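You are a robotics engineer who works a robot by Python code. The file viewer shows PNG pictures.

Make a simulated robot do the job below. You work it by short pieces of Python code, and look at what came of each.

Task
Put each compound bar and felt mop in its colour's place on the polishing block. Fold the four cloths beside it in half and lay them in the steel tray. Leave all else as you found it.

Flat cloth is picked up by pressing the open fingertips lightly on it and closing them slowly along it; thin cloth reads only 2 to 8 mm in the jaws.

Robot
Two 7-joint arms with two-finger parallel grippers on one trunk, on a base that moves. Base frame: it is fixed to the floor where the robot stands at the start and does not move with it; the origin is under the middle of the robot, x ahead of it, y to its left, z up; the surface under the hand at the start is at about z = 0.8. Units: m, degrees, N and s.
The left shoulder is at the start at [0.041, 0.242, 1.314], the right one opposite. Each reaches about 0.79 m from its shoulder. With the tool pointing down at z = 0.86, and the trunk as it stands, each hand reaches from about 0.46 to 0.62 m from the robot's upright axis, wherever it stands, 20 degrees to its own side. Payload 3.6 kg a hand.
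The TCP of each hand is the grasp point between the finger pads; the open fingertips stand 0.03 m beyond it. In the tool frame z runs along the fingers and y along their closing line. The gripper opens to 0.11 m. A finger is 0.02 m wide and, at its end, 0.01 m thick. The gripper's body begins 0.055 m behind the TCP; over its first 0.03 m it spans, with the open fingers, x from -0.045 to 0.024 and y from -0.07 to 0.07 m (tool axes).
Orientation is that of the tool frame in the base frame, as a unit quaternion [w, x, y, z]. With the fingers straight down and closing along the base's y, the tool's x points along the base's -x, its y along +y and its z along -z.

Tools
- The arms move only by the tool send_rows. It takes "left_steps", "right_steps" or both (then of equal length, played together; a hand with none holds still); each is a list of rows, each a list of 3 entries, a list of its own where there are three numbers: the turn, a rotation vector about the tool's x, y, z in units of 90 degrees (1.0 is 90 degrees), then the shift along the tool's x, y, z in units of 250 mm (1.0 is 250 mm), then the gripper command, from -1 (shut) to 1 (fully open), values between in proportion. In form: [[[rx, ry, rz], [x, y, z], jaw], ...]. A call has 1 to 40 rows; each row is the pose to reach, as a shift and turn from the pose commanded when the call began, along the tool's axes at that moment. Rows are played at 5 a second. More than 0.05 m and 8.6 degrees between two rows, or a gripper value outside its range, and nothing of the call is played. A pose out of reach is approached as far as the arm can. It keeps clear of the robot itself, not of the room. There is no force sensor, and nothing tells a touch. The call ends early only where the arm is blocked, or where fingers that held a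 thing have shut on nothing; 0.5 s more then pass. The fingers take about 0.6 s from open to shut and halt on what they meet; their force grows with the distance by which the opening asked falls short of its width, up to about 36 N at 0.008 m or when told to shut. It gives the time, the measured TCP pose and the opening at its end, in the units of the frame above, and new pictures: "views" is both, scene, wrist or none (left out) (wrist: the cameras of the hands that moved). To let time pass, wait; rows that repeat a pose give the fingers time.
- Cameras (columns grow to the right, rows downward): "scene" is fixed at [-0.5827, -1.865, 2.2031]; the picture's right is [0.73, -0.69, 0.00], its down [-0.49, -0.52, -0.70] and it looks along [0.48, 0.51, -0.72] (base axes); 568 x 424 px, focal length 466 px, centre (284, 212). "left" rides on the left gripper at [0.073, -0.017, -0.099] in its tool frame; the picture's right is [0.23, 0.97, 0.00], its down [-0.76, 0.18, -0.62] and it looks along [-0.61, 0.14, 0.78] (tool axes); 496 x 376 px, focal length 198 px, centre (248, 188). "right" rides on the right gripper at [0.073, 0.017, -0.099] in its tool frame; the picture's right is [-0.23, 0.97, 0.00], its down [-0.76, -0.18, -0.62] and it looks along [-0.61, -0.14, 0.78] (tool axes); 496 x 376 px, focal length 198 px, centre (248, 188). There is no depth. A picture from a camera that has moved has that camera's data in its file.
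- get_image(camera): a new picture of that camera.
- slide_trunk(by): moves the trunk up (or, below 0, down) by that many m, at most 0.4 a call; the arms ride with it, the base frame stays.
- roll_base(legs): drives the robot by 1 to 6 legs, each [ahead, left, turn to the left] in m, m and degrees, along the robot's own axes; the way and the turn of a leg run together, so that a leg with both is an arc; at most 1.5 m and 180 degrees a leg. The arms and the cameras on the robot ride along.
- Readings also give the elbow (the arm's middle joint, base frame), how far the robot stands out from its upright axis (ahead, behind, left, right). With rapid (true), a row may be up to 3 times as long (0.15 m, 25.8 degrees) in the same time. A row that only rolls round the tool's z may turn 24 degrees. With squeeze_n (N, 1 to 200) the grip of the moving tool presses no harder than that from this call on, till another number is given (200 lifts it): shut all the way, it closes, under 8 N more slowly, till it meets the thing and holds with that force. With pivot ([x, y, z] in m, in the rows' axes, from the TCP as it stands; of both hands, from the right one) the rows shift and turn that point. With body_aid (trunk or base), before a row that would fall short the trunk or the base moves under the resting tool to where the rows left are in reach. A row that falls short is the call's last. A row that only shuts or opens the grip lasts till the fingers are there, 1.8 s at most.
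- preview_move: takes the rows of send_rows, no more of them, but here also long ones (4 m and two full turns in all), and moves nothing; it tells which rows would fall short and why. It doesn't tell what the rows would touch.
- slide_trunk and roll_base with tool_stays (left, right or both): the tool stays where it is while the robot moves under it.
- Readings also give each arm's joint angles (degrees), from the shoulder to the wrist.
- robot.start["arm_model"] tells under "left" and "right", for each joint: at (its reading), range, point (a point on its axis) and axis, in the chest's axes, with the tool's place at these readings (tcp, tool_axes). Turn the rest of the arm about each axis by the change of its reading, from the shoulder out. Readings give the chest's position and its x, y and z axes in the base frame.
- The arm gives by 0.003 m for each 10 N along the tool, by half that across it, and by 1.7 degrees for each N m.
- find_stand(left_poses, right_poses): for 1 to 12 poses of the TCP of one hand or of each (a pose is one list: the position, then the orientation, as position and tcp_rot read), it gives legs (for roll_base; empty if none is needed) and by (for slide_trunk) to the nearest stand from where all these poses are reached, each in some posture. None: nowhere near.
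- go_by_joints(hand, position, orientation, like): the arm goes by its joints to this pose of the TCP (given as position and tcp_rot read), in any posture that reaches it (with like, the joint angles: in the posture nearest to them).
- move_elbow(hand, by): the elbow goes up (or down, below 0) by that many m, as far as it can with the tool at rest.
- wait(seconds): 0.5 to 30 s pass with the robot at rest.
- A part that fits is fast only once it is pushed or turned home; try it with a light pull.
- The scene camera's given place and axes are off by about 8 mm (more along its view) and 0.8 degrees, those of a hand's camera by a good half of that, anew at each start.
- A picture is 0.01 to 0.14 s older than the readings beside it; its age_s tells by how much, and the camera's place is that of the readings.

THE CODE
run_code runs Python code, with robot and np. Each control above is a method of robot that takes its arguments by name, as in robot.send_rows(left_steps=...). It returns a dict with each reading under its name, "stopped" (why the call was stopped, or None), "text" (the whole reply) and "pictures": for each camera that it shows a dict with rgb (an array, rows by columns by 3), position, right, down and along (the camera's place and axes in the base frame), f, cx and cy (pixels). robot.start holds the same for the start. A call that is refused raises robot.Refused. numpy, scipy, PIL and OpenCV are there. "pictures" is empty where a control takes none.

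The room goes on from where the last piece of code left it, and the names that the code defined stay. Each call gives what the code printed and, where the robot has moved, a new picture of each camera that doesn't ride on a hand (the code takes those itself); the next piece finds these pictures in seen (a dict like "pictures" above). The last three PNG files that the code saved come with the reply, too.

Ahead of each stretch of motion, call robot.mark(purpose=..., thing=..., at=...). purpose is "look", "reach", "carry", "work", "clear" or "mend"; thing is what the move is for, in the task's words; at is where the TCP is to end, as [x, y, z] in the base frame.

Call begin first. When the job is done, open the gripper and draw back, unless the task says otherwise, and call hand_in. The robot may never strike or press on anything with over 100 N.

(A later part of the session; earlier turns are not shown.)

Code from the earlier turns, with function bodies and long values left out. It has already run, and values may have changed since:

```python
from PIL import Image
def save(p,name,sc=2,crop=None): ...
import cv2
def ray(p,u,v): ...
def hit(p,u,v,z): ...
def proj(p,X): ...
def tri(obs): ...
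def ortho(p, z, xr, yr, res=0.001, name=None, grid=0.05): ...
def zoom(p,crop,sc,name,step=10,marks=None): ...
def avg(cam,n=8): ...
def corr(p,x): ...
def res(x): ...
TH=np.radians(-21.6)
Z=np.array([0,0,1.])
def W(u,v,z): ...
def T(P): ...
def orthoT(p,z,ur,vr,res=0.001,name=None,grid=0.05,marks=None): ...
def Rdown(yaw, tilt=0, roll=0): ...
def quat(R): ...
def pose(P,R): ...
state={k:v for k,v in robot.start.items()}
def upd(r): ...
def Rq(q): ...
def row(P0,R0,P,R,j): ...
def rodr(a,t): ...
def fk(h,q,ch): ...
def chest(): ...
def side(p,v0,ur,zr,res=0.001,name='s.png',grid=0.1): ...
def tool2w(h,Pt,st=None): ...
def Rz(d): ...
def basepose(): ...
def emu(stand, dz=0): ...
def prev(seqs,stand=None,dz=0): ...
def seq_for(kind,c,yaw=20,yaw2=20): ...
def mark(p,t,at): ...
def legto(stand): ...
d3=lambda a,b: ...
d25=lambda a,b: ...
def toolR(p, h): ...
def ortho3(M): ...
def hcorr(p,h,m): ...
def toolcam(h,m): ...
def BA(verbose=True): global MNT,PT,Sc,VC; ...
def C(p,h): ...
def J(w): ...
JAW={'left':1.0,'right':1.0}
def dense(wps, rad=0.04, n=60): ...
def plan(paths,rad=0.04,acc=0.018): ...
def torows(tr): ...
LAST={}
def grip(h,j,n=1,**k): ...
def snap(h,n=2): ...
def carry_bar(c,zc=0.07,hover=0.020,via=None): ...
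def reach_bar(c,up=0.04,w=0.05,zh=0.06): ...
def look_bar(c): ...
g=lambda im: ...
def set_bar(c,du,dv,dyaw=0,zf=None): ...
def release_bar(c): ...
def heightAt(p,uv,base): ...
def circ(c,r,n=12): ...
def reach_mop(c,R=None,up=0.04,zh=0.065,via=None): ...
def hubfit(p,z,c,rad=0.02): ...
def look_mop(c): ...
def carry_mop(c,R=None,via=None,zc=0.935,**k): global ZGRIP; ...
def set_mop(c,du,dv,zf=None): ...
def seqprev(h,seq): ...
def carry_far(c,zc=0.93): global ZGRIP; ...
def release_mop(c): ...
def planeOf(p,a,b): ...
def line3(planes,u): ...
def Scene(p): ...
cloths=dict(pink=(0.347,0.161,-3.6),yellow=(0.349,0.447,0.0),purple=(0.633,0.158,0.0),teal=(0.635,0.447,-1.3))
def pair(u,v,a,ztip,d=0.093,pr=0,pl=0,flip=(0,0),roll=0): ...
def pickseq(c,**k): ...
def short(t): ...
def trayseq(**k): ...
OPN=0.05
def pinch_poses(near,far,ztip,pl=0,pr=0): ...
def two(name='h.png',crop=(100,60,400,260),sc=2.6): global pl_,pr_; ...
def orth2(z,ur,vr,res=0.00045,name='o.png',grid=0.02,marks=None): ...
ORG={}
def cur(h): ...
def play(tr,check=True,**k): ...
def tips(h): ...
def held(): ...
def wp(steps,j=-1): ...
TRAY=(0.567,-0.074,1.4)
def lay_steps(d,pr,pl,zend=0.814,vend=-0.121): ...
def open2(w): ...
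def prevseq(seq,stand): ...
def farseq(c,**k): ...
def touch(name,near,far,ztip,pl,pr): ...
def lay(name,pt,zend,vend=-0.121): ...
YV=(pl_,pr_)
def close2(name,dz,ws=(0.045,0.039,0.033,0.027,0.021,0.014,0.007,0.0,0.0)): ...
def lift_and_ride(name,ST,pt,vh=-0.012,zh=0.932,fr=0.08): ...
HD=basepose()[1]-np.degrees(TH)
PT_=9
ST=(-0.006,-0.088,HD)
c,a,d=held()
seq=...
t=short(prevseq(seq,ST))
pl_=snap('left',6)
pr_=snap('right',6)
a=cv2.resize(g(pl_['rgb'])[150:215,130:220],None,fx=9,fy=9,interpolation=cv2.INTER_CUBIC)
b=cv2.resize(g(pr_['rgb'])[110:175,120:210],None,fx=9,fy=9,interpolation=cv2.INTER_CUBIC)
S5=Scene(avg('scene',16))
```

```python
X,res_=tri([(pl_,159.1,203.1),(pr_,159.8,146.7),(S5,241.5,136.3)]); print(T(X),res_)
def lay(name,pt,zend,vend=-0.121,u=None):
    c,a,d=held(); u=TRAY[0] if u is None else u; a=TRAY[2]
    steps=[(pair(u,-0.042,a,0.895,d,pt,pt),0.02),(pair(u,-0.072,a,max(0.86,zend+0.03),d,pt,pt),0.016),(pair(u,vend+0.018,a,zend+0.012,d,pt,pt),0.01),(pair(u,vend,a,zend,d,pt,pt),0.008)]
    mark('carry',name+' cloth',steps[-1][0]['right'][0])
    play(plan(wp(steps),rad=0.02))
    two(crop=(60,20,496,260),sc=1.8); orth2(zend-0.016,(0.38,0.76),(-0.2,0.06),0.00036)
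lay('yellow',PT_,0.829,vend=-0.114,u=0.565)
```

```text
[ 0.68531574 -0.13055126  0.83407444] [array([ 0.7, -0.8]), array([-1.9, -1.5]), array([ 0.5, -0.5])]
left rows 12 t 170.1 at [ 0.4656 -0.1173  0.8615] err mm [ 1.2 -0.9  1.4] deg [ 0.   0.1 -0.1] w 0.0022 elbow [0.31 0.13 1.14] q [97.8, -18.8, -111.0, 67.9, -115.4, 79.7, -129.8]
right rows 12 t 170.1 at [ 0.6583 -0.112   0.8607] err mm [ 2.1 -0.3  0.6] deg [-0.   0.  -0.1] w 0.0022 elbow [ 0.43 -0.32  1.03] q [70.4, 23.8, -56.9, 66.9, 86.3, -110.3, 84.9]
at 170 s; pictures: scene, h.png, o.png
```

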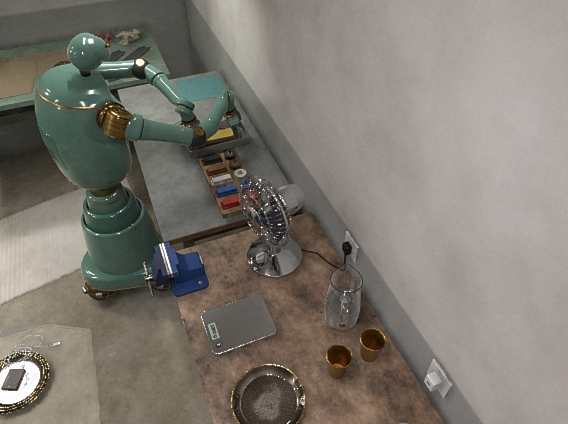

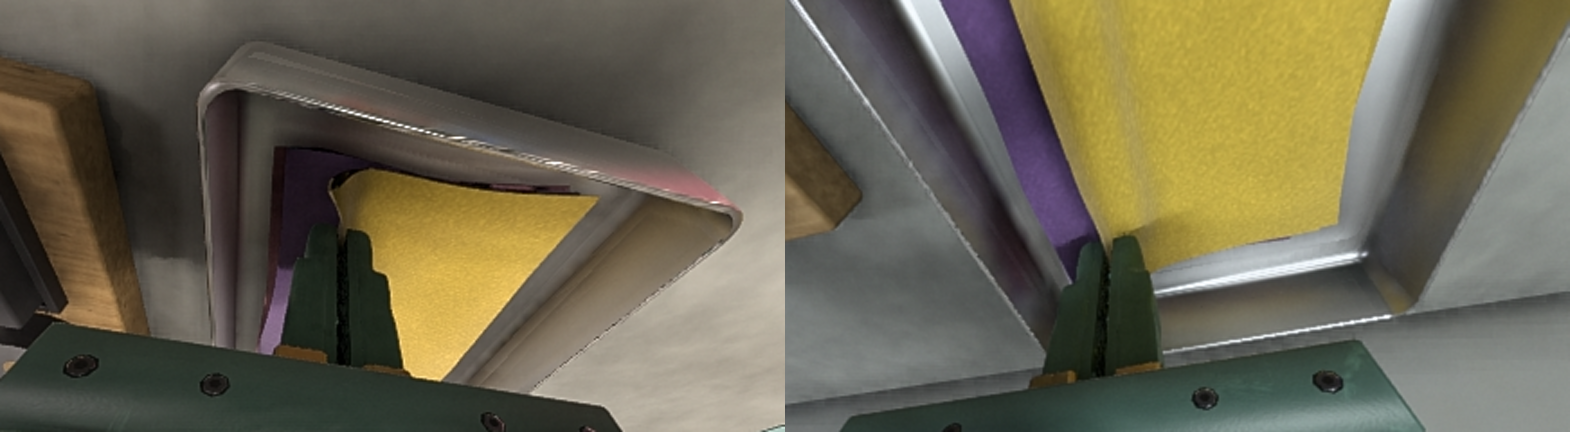

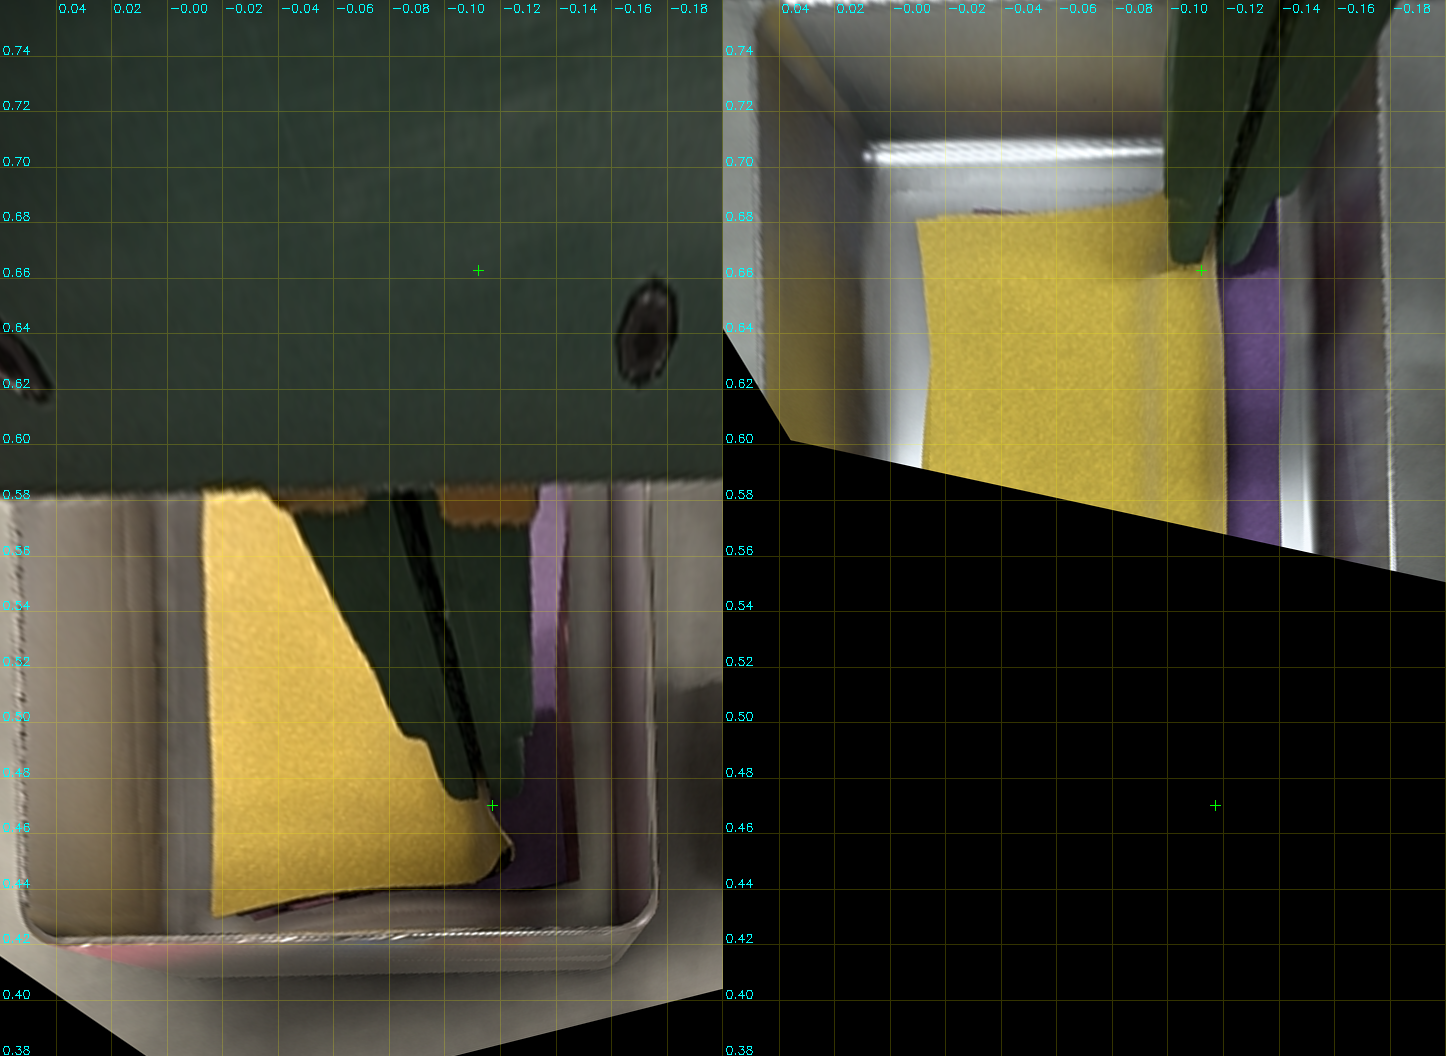

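```python
mark('clear','yellow cloth',cur('right')[0]+0.06*Z)
open2(0.026)
two('h0.png',crop=(60,20,496,260),sc=1.8)
S5=Scene(avg('scene',8))
a=orthoT(dict(S5,rgb=g(S5['rgb'])),0.08,(-0.5,0.7),(-0.8,1.3),0.0016,None,0.1,marks=[T(basepose()[0])]); Image.fromarray(a).save('s.png')
a=orthoT(dict(YV[0],rgb=g(YV[0]['rgb'])),0.08,(-0.3,0.9),(0.1,1.5),0.0018,None,0.1,marks=[(-0.008,0.195)]); b=orthoT(dict(YV[1],rgb=g(YV[1]['rgb'])),0.08,(-0.3,0.9),(0.1,1.5),0.0018,None,0.1)
Image.fromarray(np.hstack([a,b])).save('o.png')
a=cv2.resize(g(g(YV[0]['rgb']))[0:260,280:496],None,fx=3.6,fy=3.6,interpolation=cv2.INTER_CUBIC); b=cv2.resize(g(g(YV[1]['rgb']))[0:260,280:496],None,fx=3.6,fy=3.6,interpolation=cv2.INTER_CUBIC)
Image.fromarray(np.hstack([a,b])).save('h.png'); print(T(YV[0]['position']),T(YV[1]['position']))
```

```text
170.7 0.0264 0.0264 None
[0.18075114 0.43313639 1.01414463] [0.36373886 0.47237584 1.01455681]
at 171 s; pictures: scene, s.png, o.png, h.png
```

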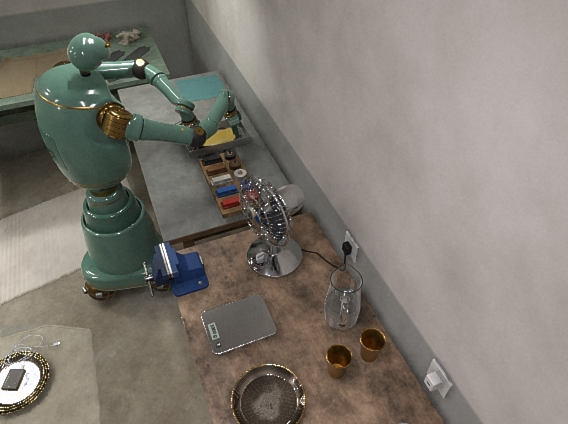

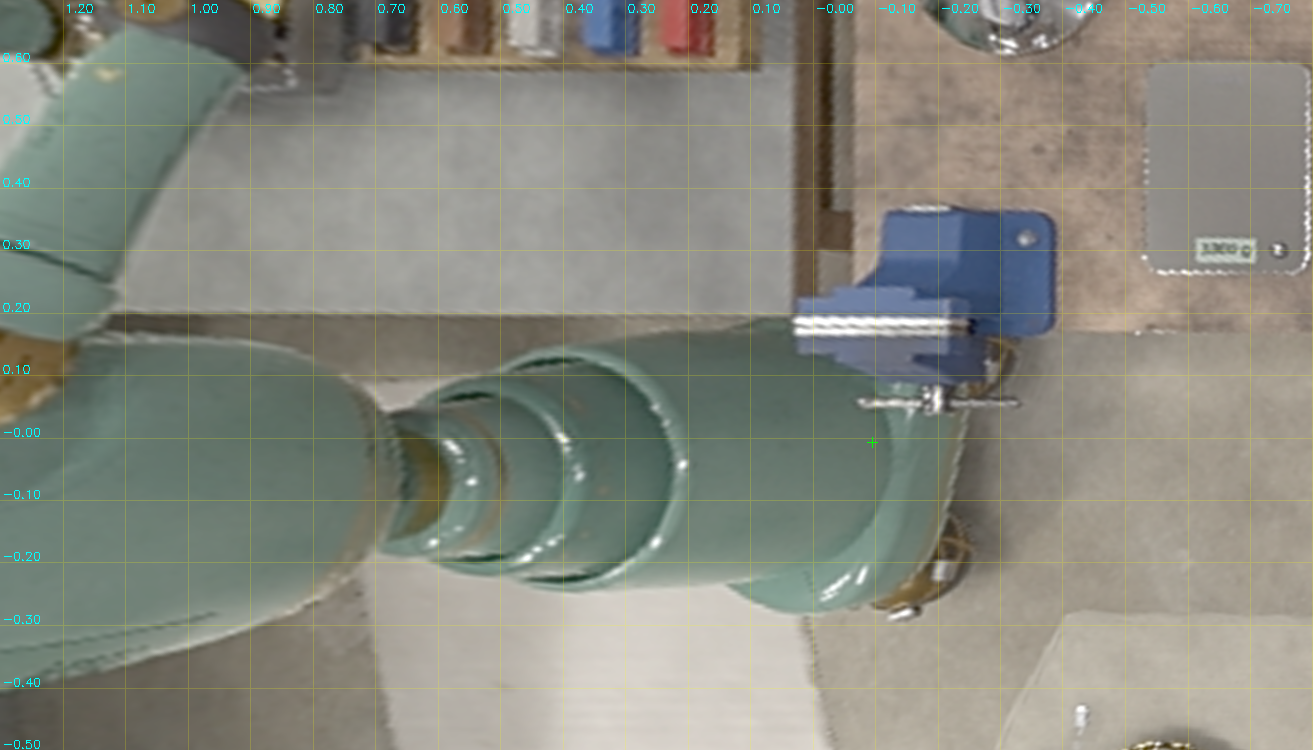

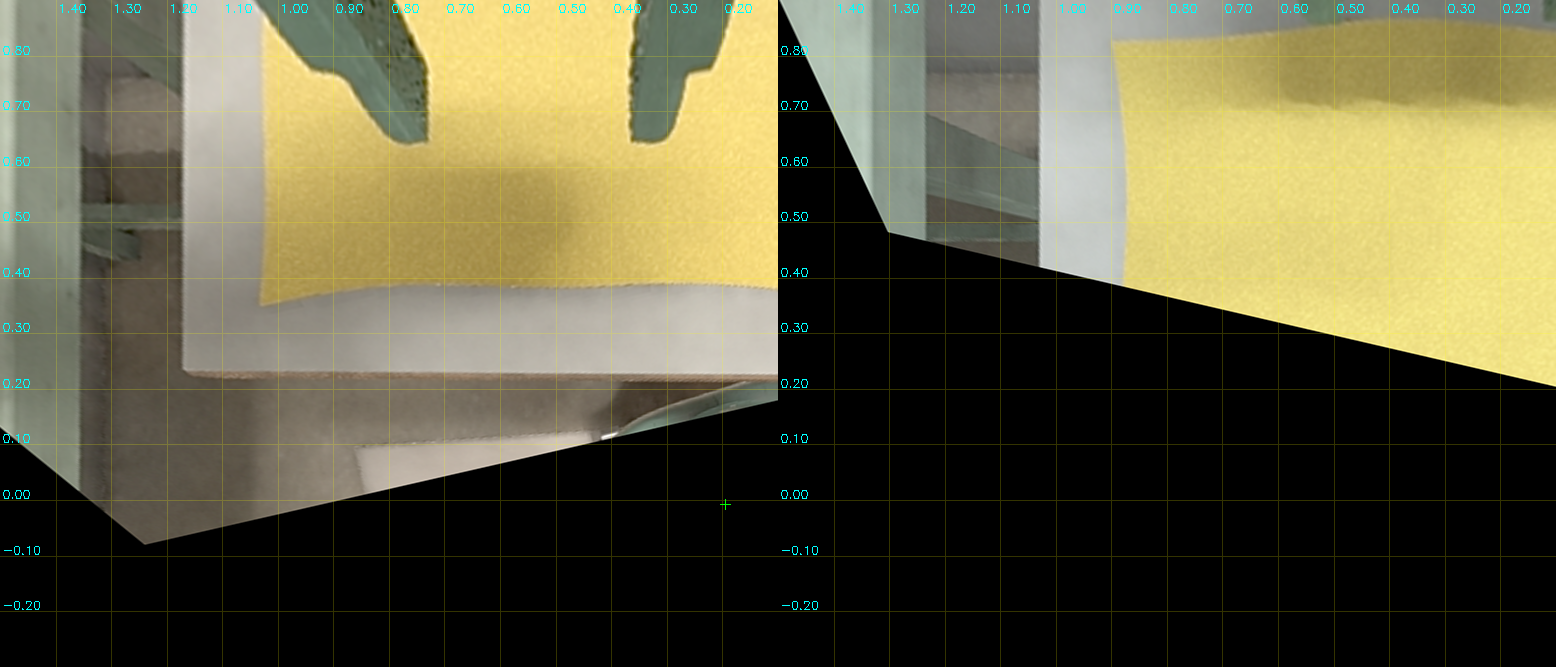

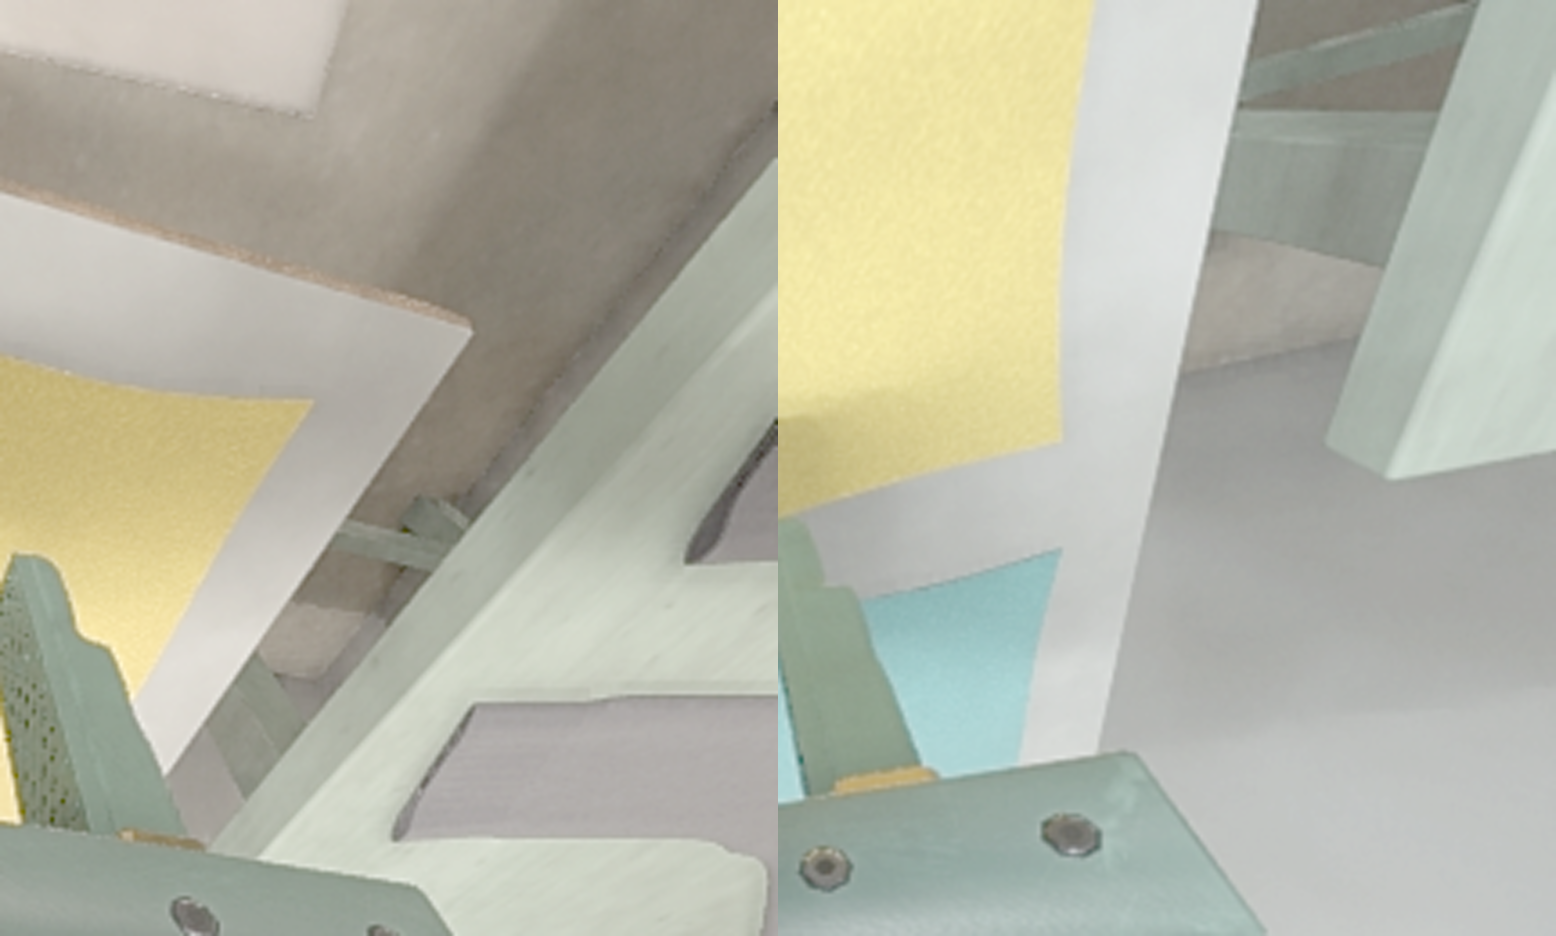

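```python
HD=basepose()[1]-np.degrees(TH); PT_=16
ST=(-0.008,0.41,HD)
for vb in(0.39,0.40,0.41,0.42): print(vb,short(prevseq(farseq('teal',pr=PT_,pl=PT_,d=0.095),(-0.008,vb,HD))))
assert short(prevseq(farseq('teal',pr=PT_,pl=PT_,d=0.095),ST))=='OK'
f=emu(ST); u,v,a=cloths['teal']; hov=pair(u-0.012,v,a,0.89,0.094,PT_,PT_)
tr=plan({h:[(cur(h)[0]+0.05*Z,cur(h)[1],JAW[h],0.025),(*f(*hov[h]),J(OPN))] for h in hov},rad=0.02)
mark('reach','teal cloth',pair(u,v,a,0.80,0.094,PT_,PT_)['right'][0])
play(tr)
two('h0.png',crop=(60,20,496,260),sc=1.8); YD=(pl_,pr_); orth2(0.815,(0.38,0.76),(-0.2,0.06),0.00036,'o0.png')
lg=legto(ST); lg[2]=0
r=upd(robot.roll_base(legs=[lg])); print(r['stopped'],r['time'],tips('left'),tips('right'),T(basepose()[0]),basepose()[1])
two(crop=(0,0,496,260),sc=1.6); orth2(0.7985,(0.47,0.80),(0.28,0.62))
```

```text
0.39 r r3 the arm is str 0.01
0.4 OK
0.41 OK
0.42 OK
right rows 6 t 172.4 at [ 0.7083 -0.0597  0.9213] err mm [-1.4 -0.1 -0.2] deg [-0.1  0.1  0.3] w 0.0502 elbow [ 0.44 -0.25  1.08] q [81.3, 12.0, -57.5, 48.7, 79.1, -105.6, 80.6]
left rows 6 t 172.4 at [ 0.5212 -0.0552  0.9219] err mm [-0.5  0.2  0.4] deg [-0.2 -0.   0.1] w 0.0502 elbow [0.31 0.18 1.18] q [104.4, -9.2, -107.9, 71.9, -116.6, 78.4, -137.0]
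None 175.6 [0.53133189 0.45042924 0.89387558] [0.71797088 0.44590029 0.89295708] [-0.00468836  0.40953294  0.        ] -4.2
at 176 s; pictures: scene, o0.png, h.png, o.png
```

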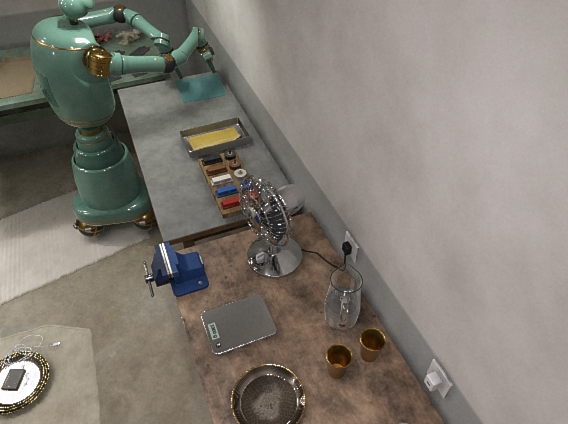

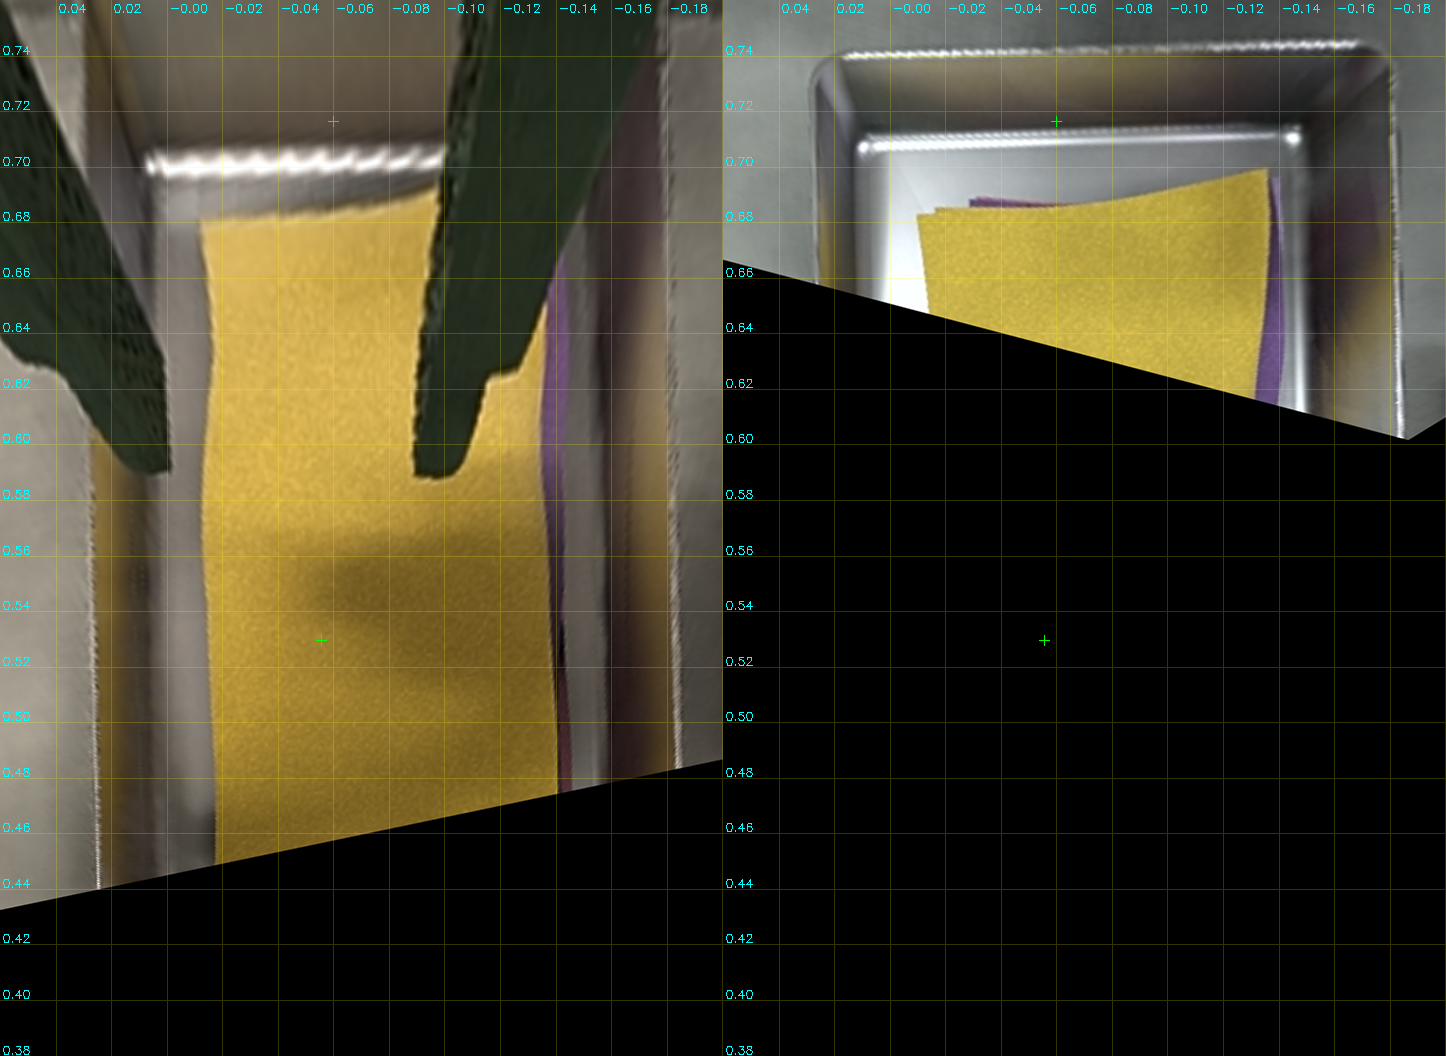

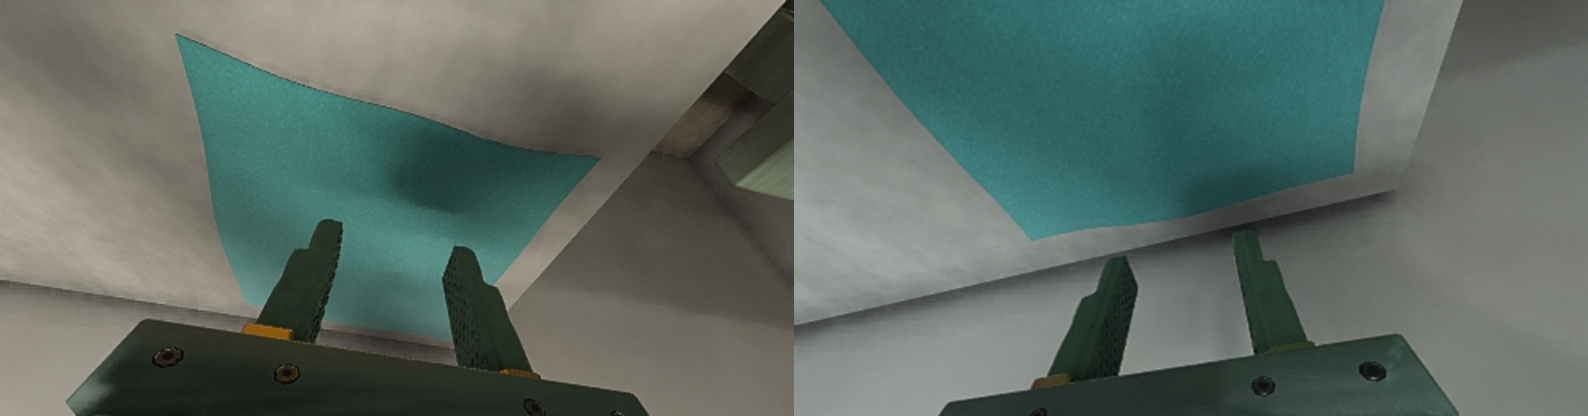

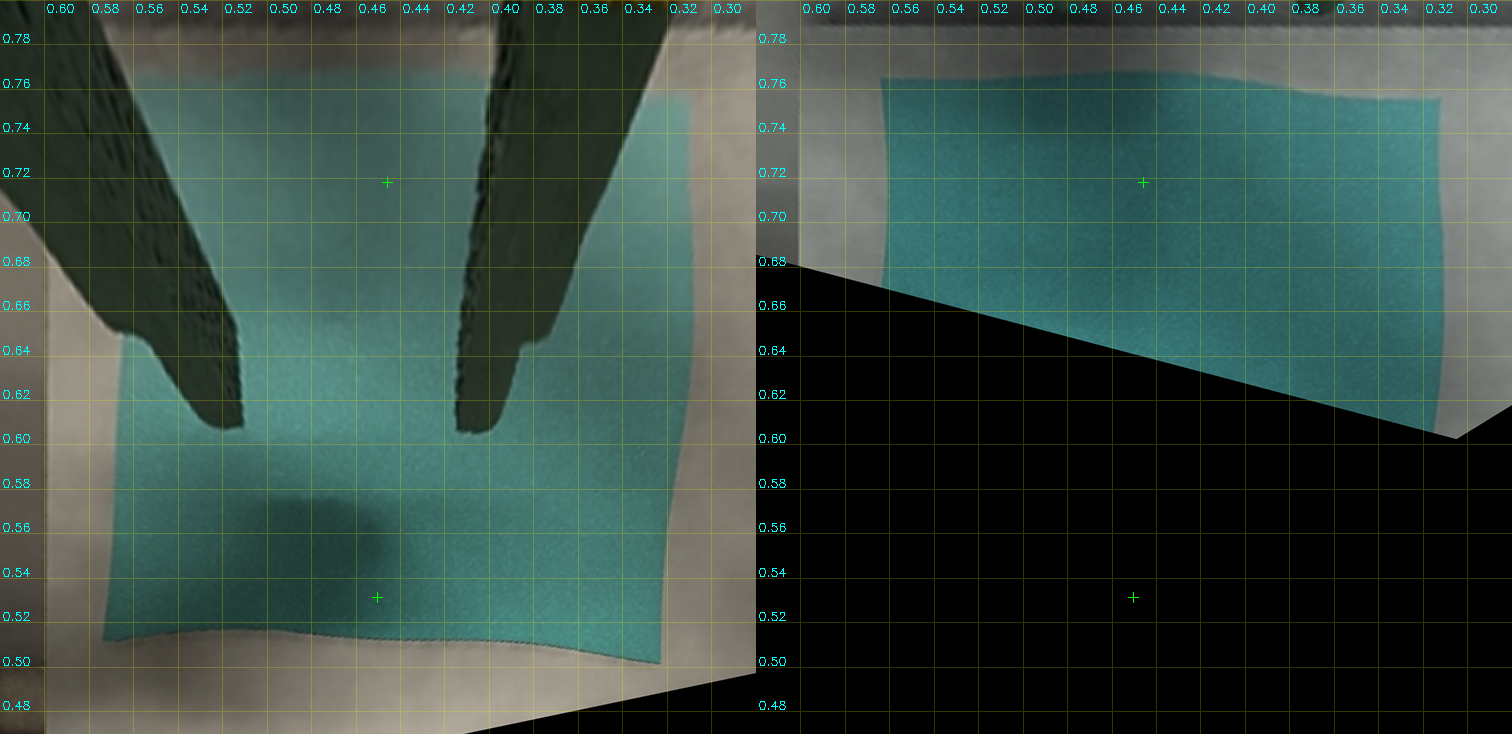

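```python
e=touch('teal',(0.544,0.4468),(0.733,0.437),0.7998,PT_,PT_); print(e)
assert min(e.values())>0.0012
r=close2('teal',{h:e[h]-0.0032 for h in e})
two(crop=(60,20,440,260),sc=2.1); orth2(0.7985,(0.47,0.80),(0.28,0.62))
```

```text
left rows 7 t 177.3 at [0.5362 0.4469 0.8347] err mm [ 0.4 -0.4  3.4] deg [-0.2 -0.1  0.1] w 0.0502 elbow [0.31 0.66 1.12] q [93.0, -13.7, -112.7, 59.6, -118.8, 69.7, -139.6]
right rows 7 t 177.3 at [0.725  0.4368 0.8346] err mm [ 0.3 -0.7  3.3] deg [-0.1 -0.3 -0.3] w 0.0502 elbow [0.43 0.29 1.06] q [78.4, 5.0, -59.6, 27.8, 68.9, -84.4, 66.5]
{'left': np.float64(0.00344359424158891), 'right': np.float64(0.003343594241588921)}
180.9 0.0022 0.0022 None 0.8347 0.8347
at 181 s; pictures: scene, h.png, o.png
```

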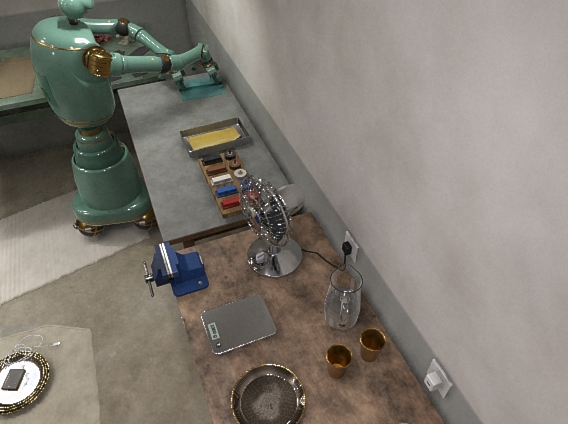

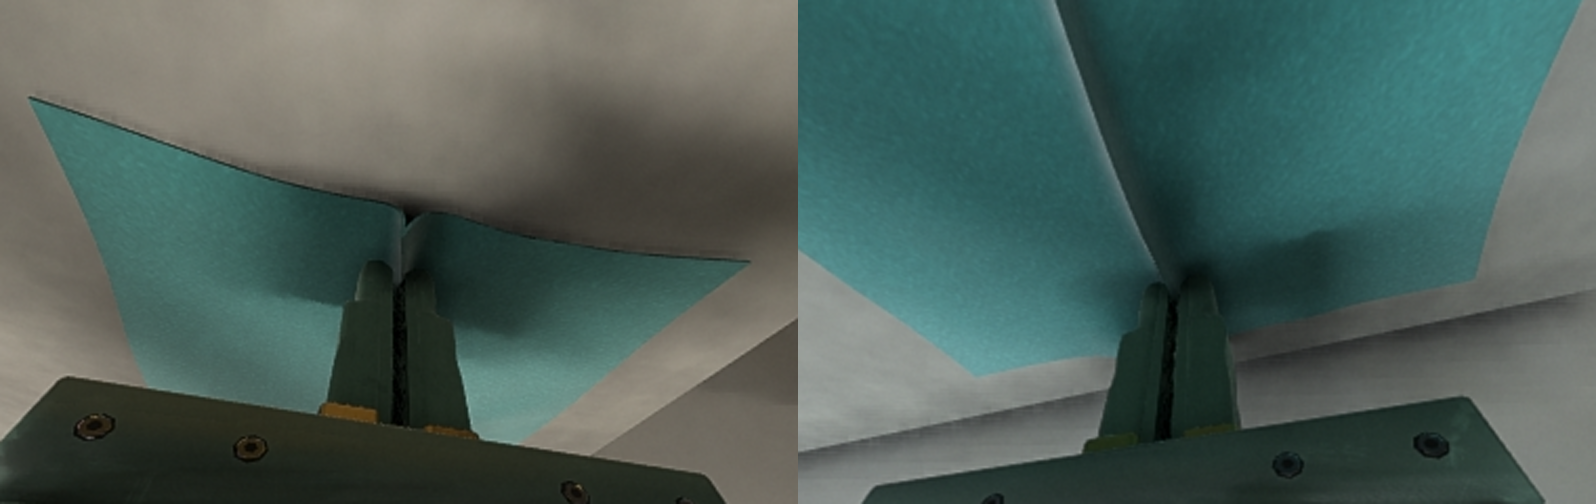

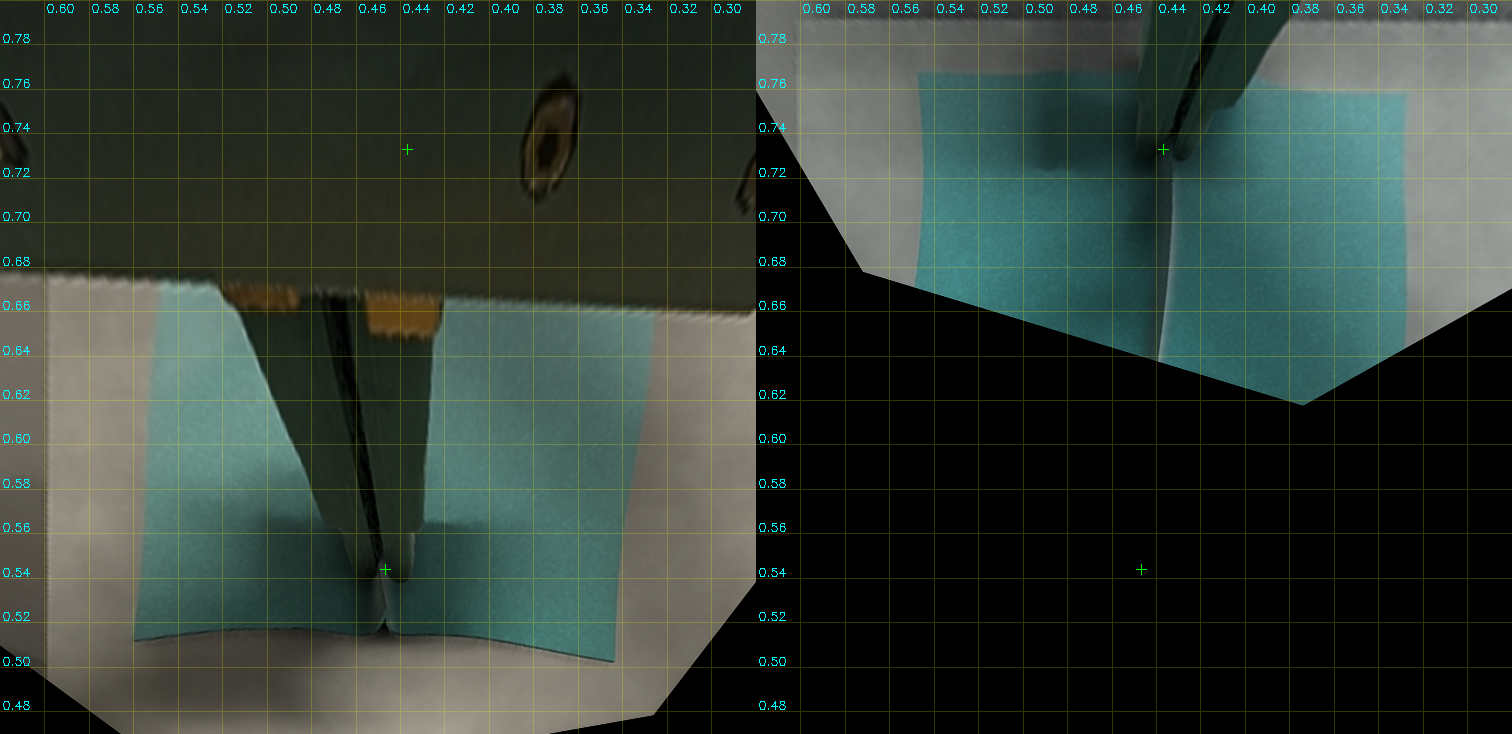

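```python
HD=basepose()[1]-np.degrees(TH); ST=(-0.008,-0.062,HD)
c,a,d=held(); print(c,a,d)
seq=[pair(TRAY[0],-0.008,1.4,0.932,d,PT_,PT_),pair(TRAY[0],-0.074,1.4,0.865,d,PT_,PT_),pair(0.563,-0.112,1.4,0.834,d,PT_,PT_),pair(0.563,-0.112,1.4,0.90,d,PT_,PT_)]
t=short(prevseq(seq,ST)); print(t,short(prevseq(seq,(-0.008,-0.052,HD)))); assert t=='OK'
lift_and_ride('teal',ST,PT_,vh=-0.005,fr=0.35)
```

```text
[0.6385     0.4419     0.80261215] -2.968234029871723 0.09462695176322655
OK OK
left rows 10 t 184.1 at [0.4667 0.4647 0.9624] err mm [-0.8  0.7 -1.1] deg [ 0.2  0.2 -0.1] w 0.0022 elbow [0.3  0.72 1.22] q [111.5, -1.8, -106.0, 91.5, -118.1, 82.8, -125.1]
right rows 10 t 184.1 at [0.6556 0.4697 0.9626] err mm [-1.1  1.1 -0.9] deg [ 0.1 -0.  -0.4] w 0.0022 elbow [0.44 0.24 1.07] q [79.8, 15.0, -56.5, 68.4, 88.6, -122.0, 98.6]
None 187.9 [ 0.47896147 -0.00777738  0.93262602] [ 0.66799922 -0.00205113  0.93327821] [-0.00246809 -0.06819764  0.        ] -4.1 0.0022 0.0022
at 188 s; pictures: scene, h.png, s.png, o0.png
```

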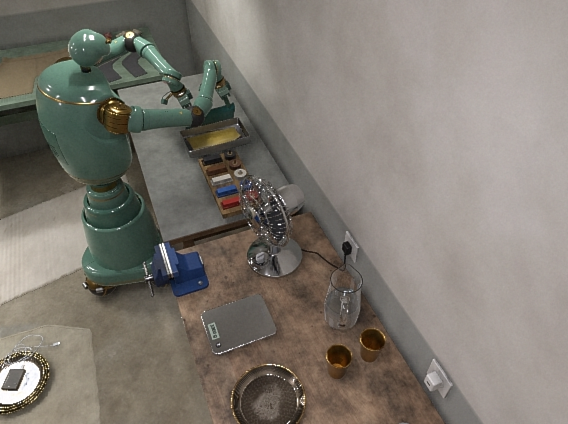

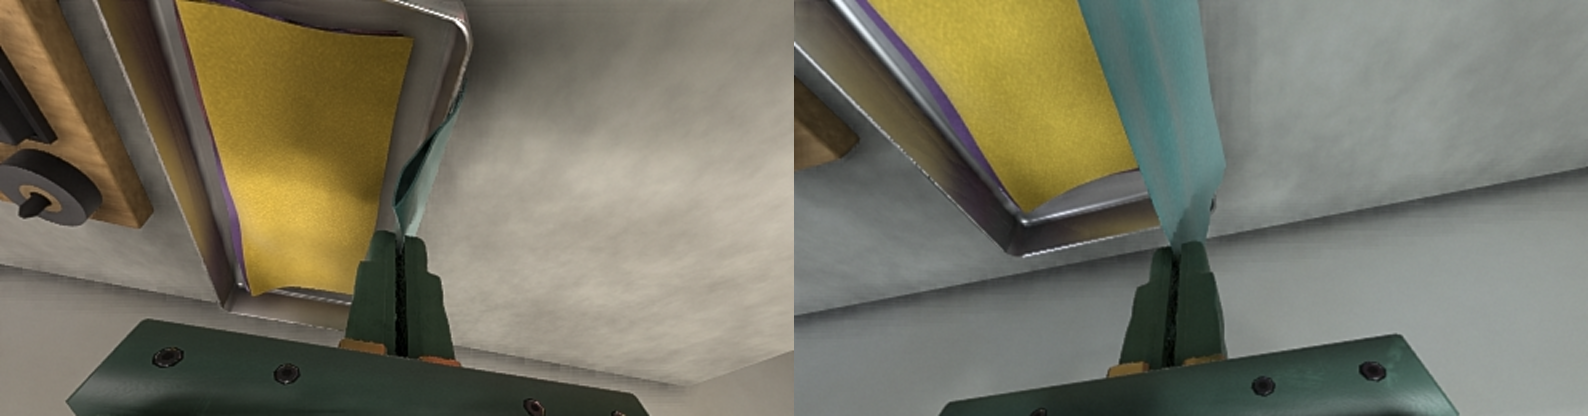

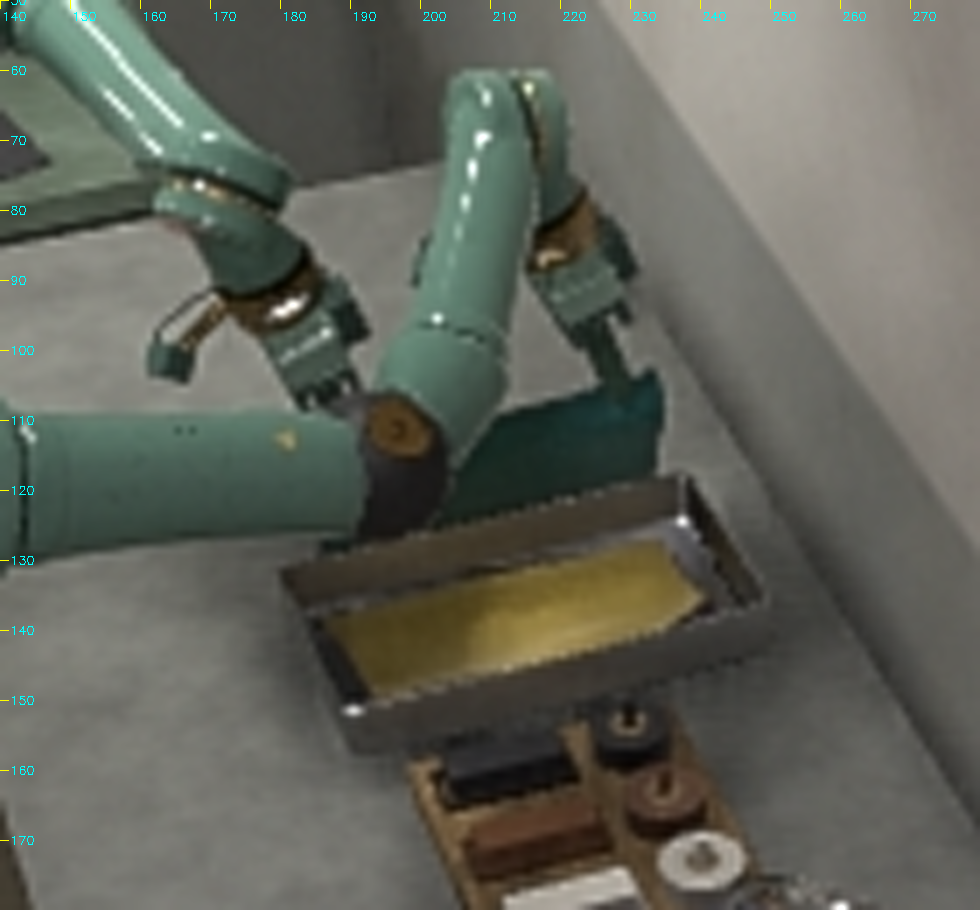

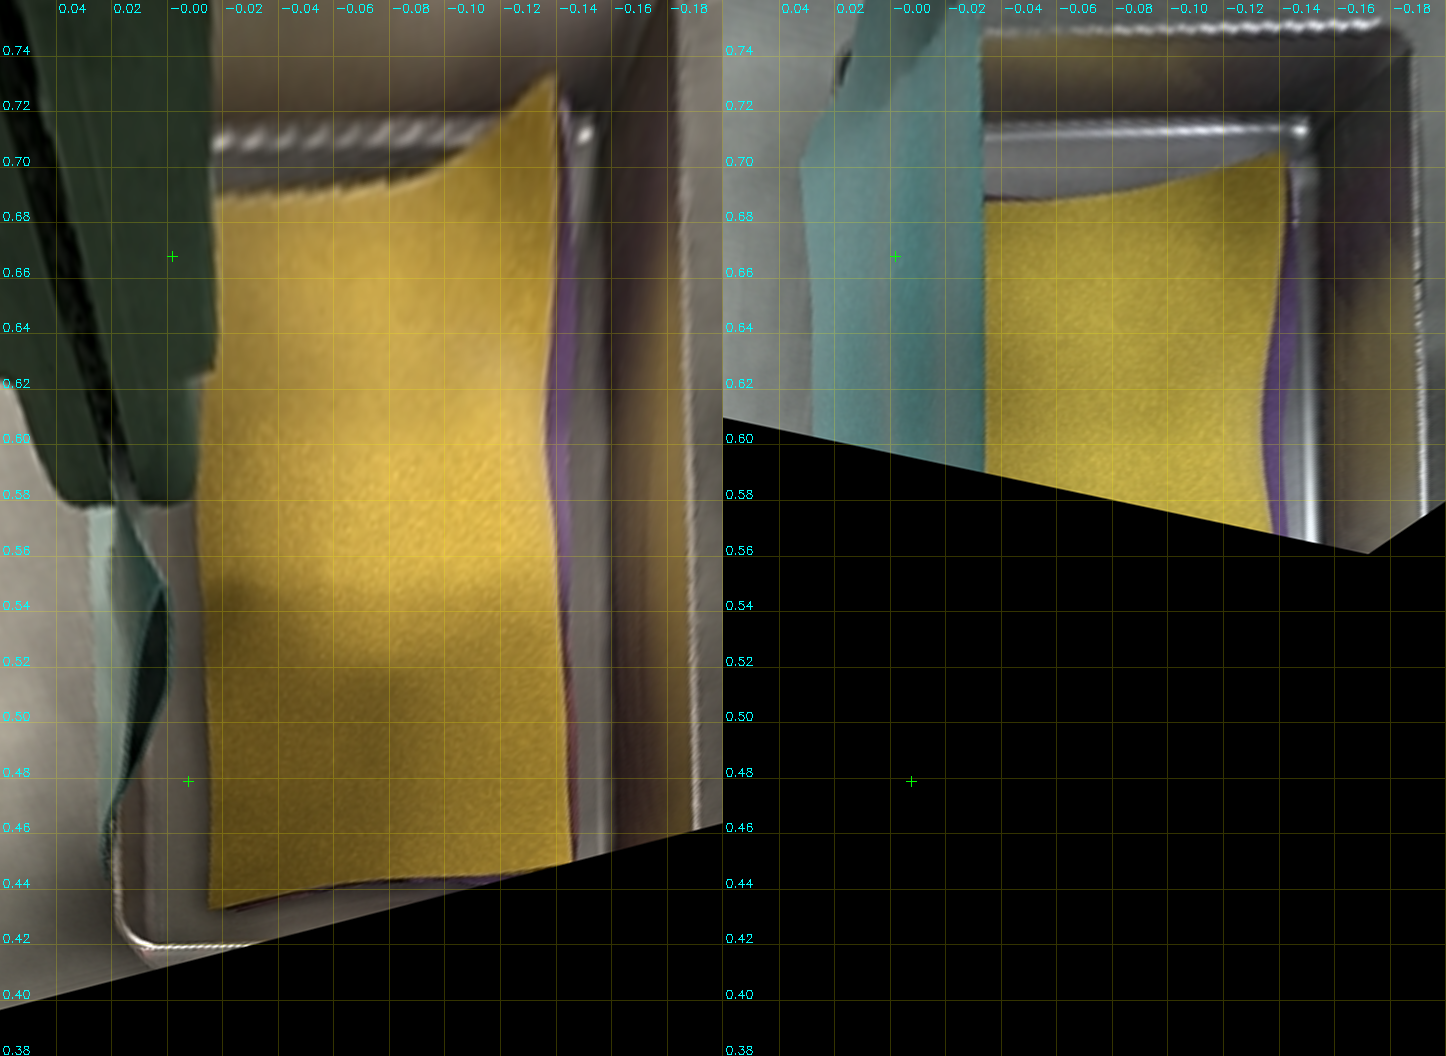

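```python
lay('teal',PT_,0.832,vend=-0.113,u=0.565)
```

```text
left rows 12 t 191.6 at [ 0.4637 -0.1161  0.8646] err mm [ 1.5 -0.6  1.1] deg [-0.1  0.   0.2] w 0.0022 elbow [0.31 0.14 1.15] q [98.6, -22.9, -112.1, 70.2, -122.4, 78.2, -119.7]
right rows 12 t 191.6 at [ 0.6517 -0.1115  0.8642] err mm [ 0.5 -0.6  0.7] deg [-0.   0.  -0.2] w 0.0022 elbow [ 0.42 -0.34  1.02] q [64.3, 32.3, -54.5, 82.6, 80.8, -109.2, 89.1]
at 192 s; pictures: scene, h.png, o.png
```

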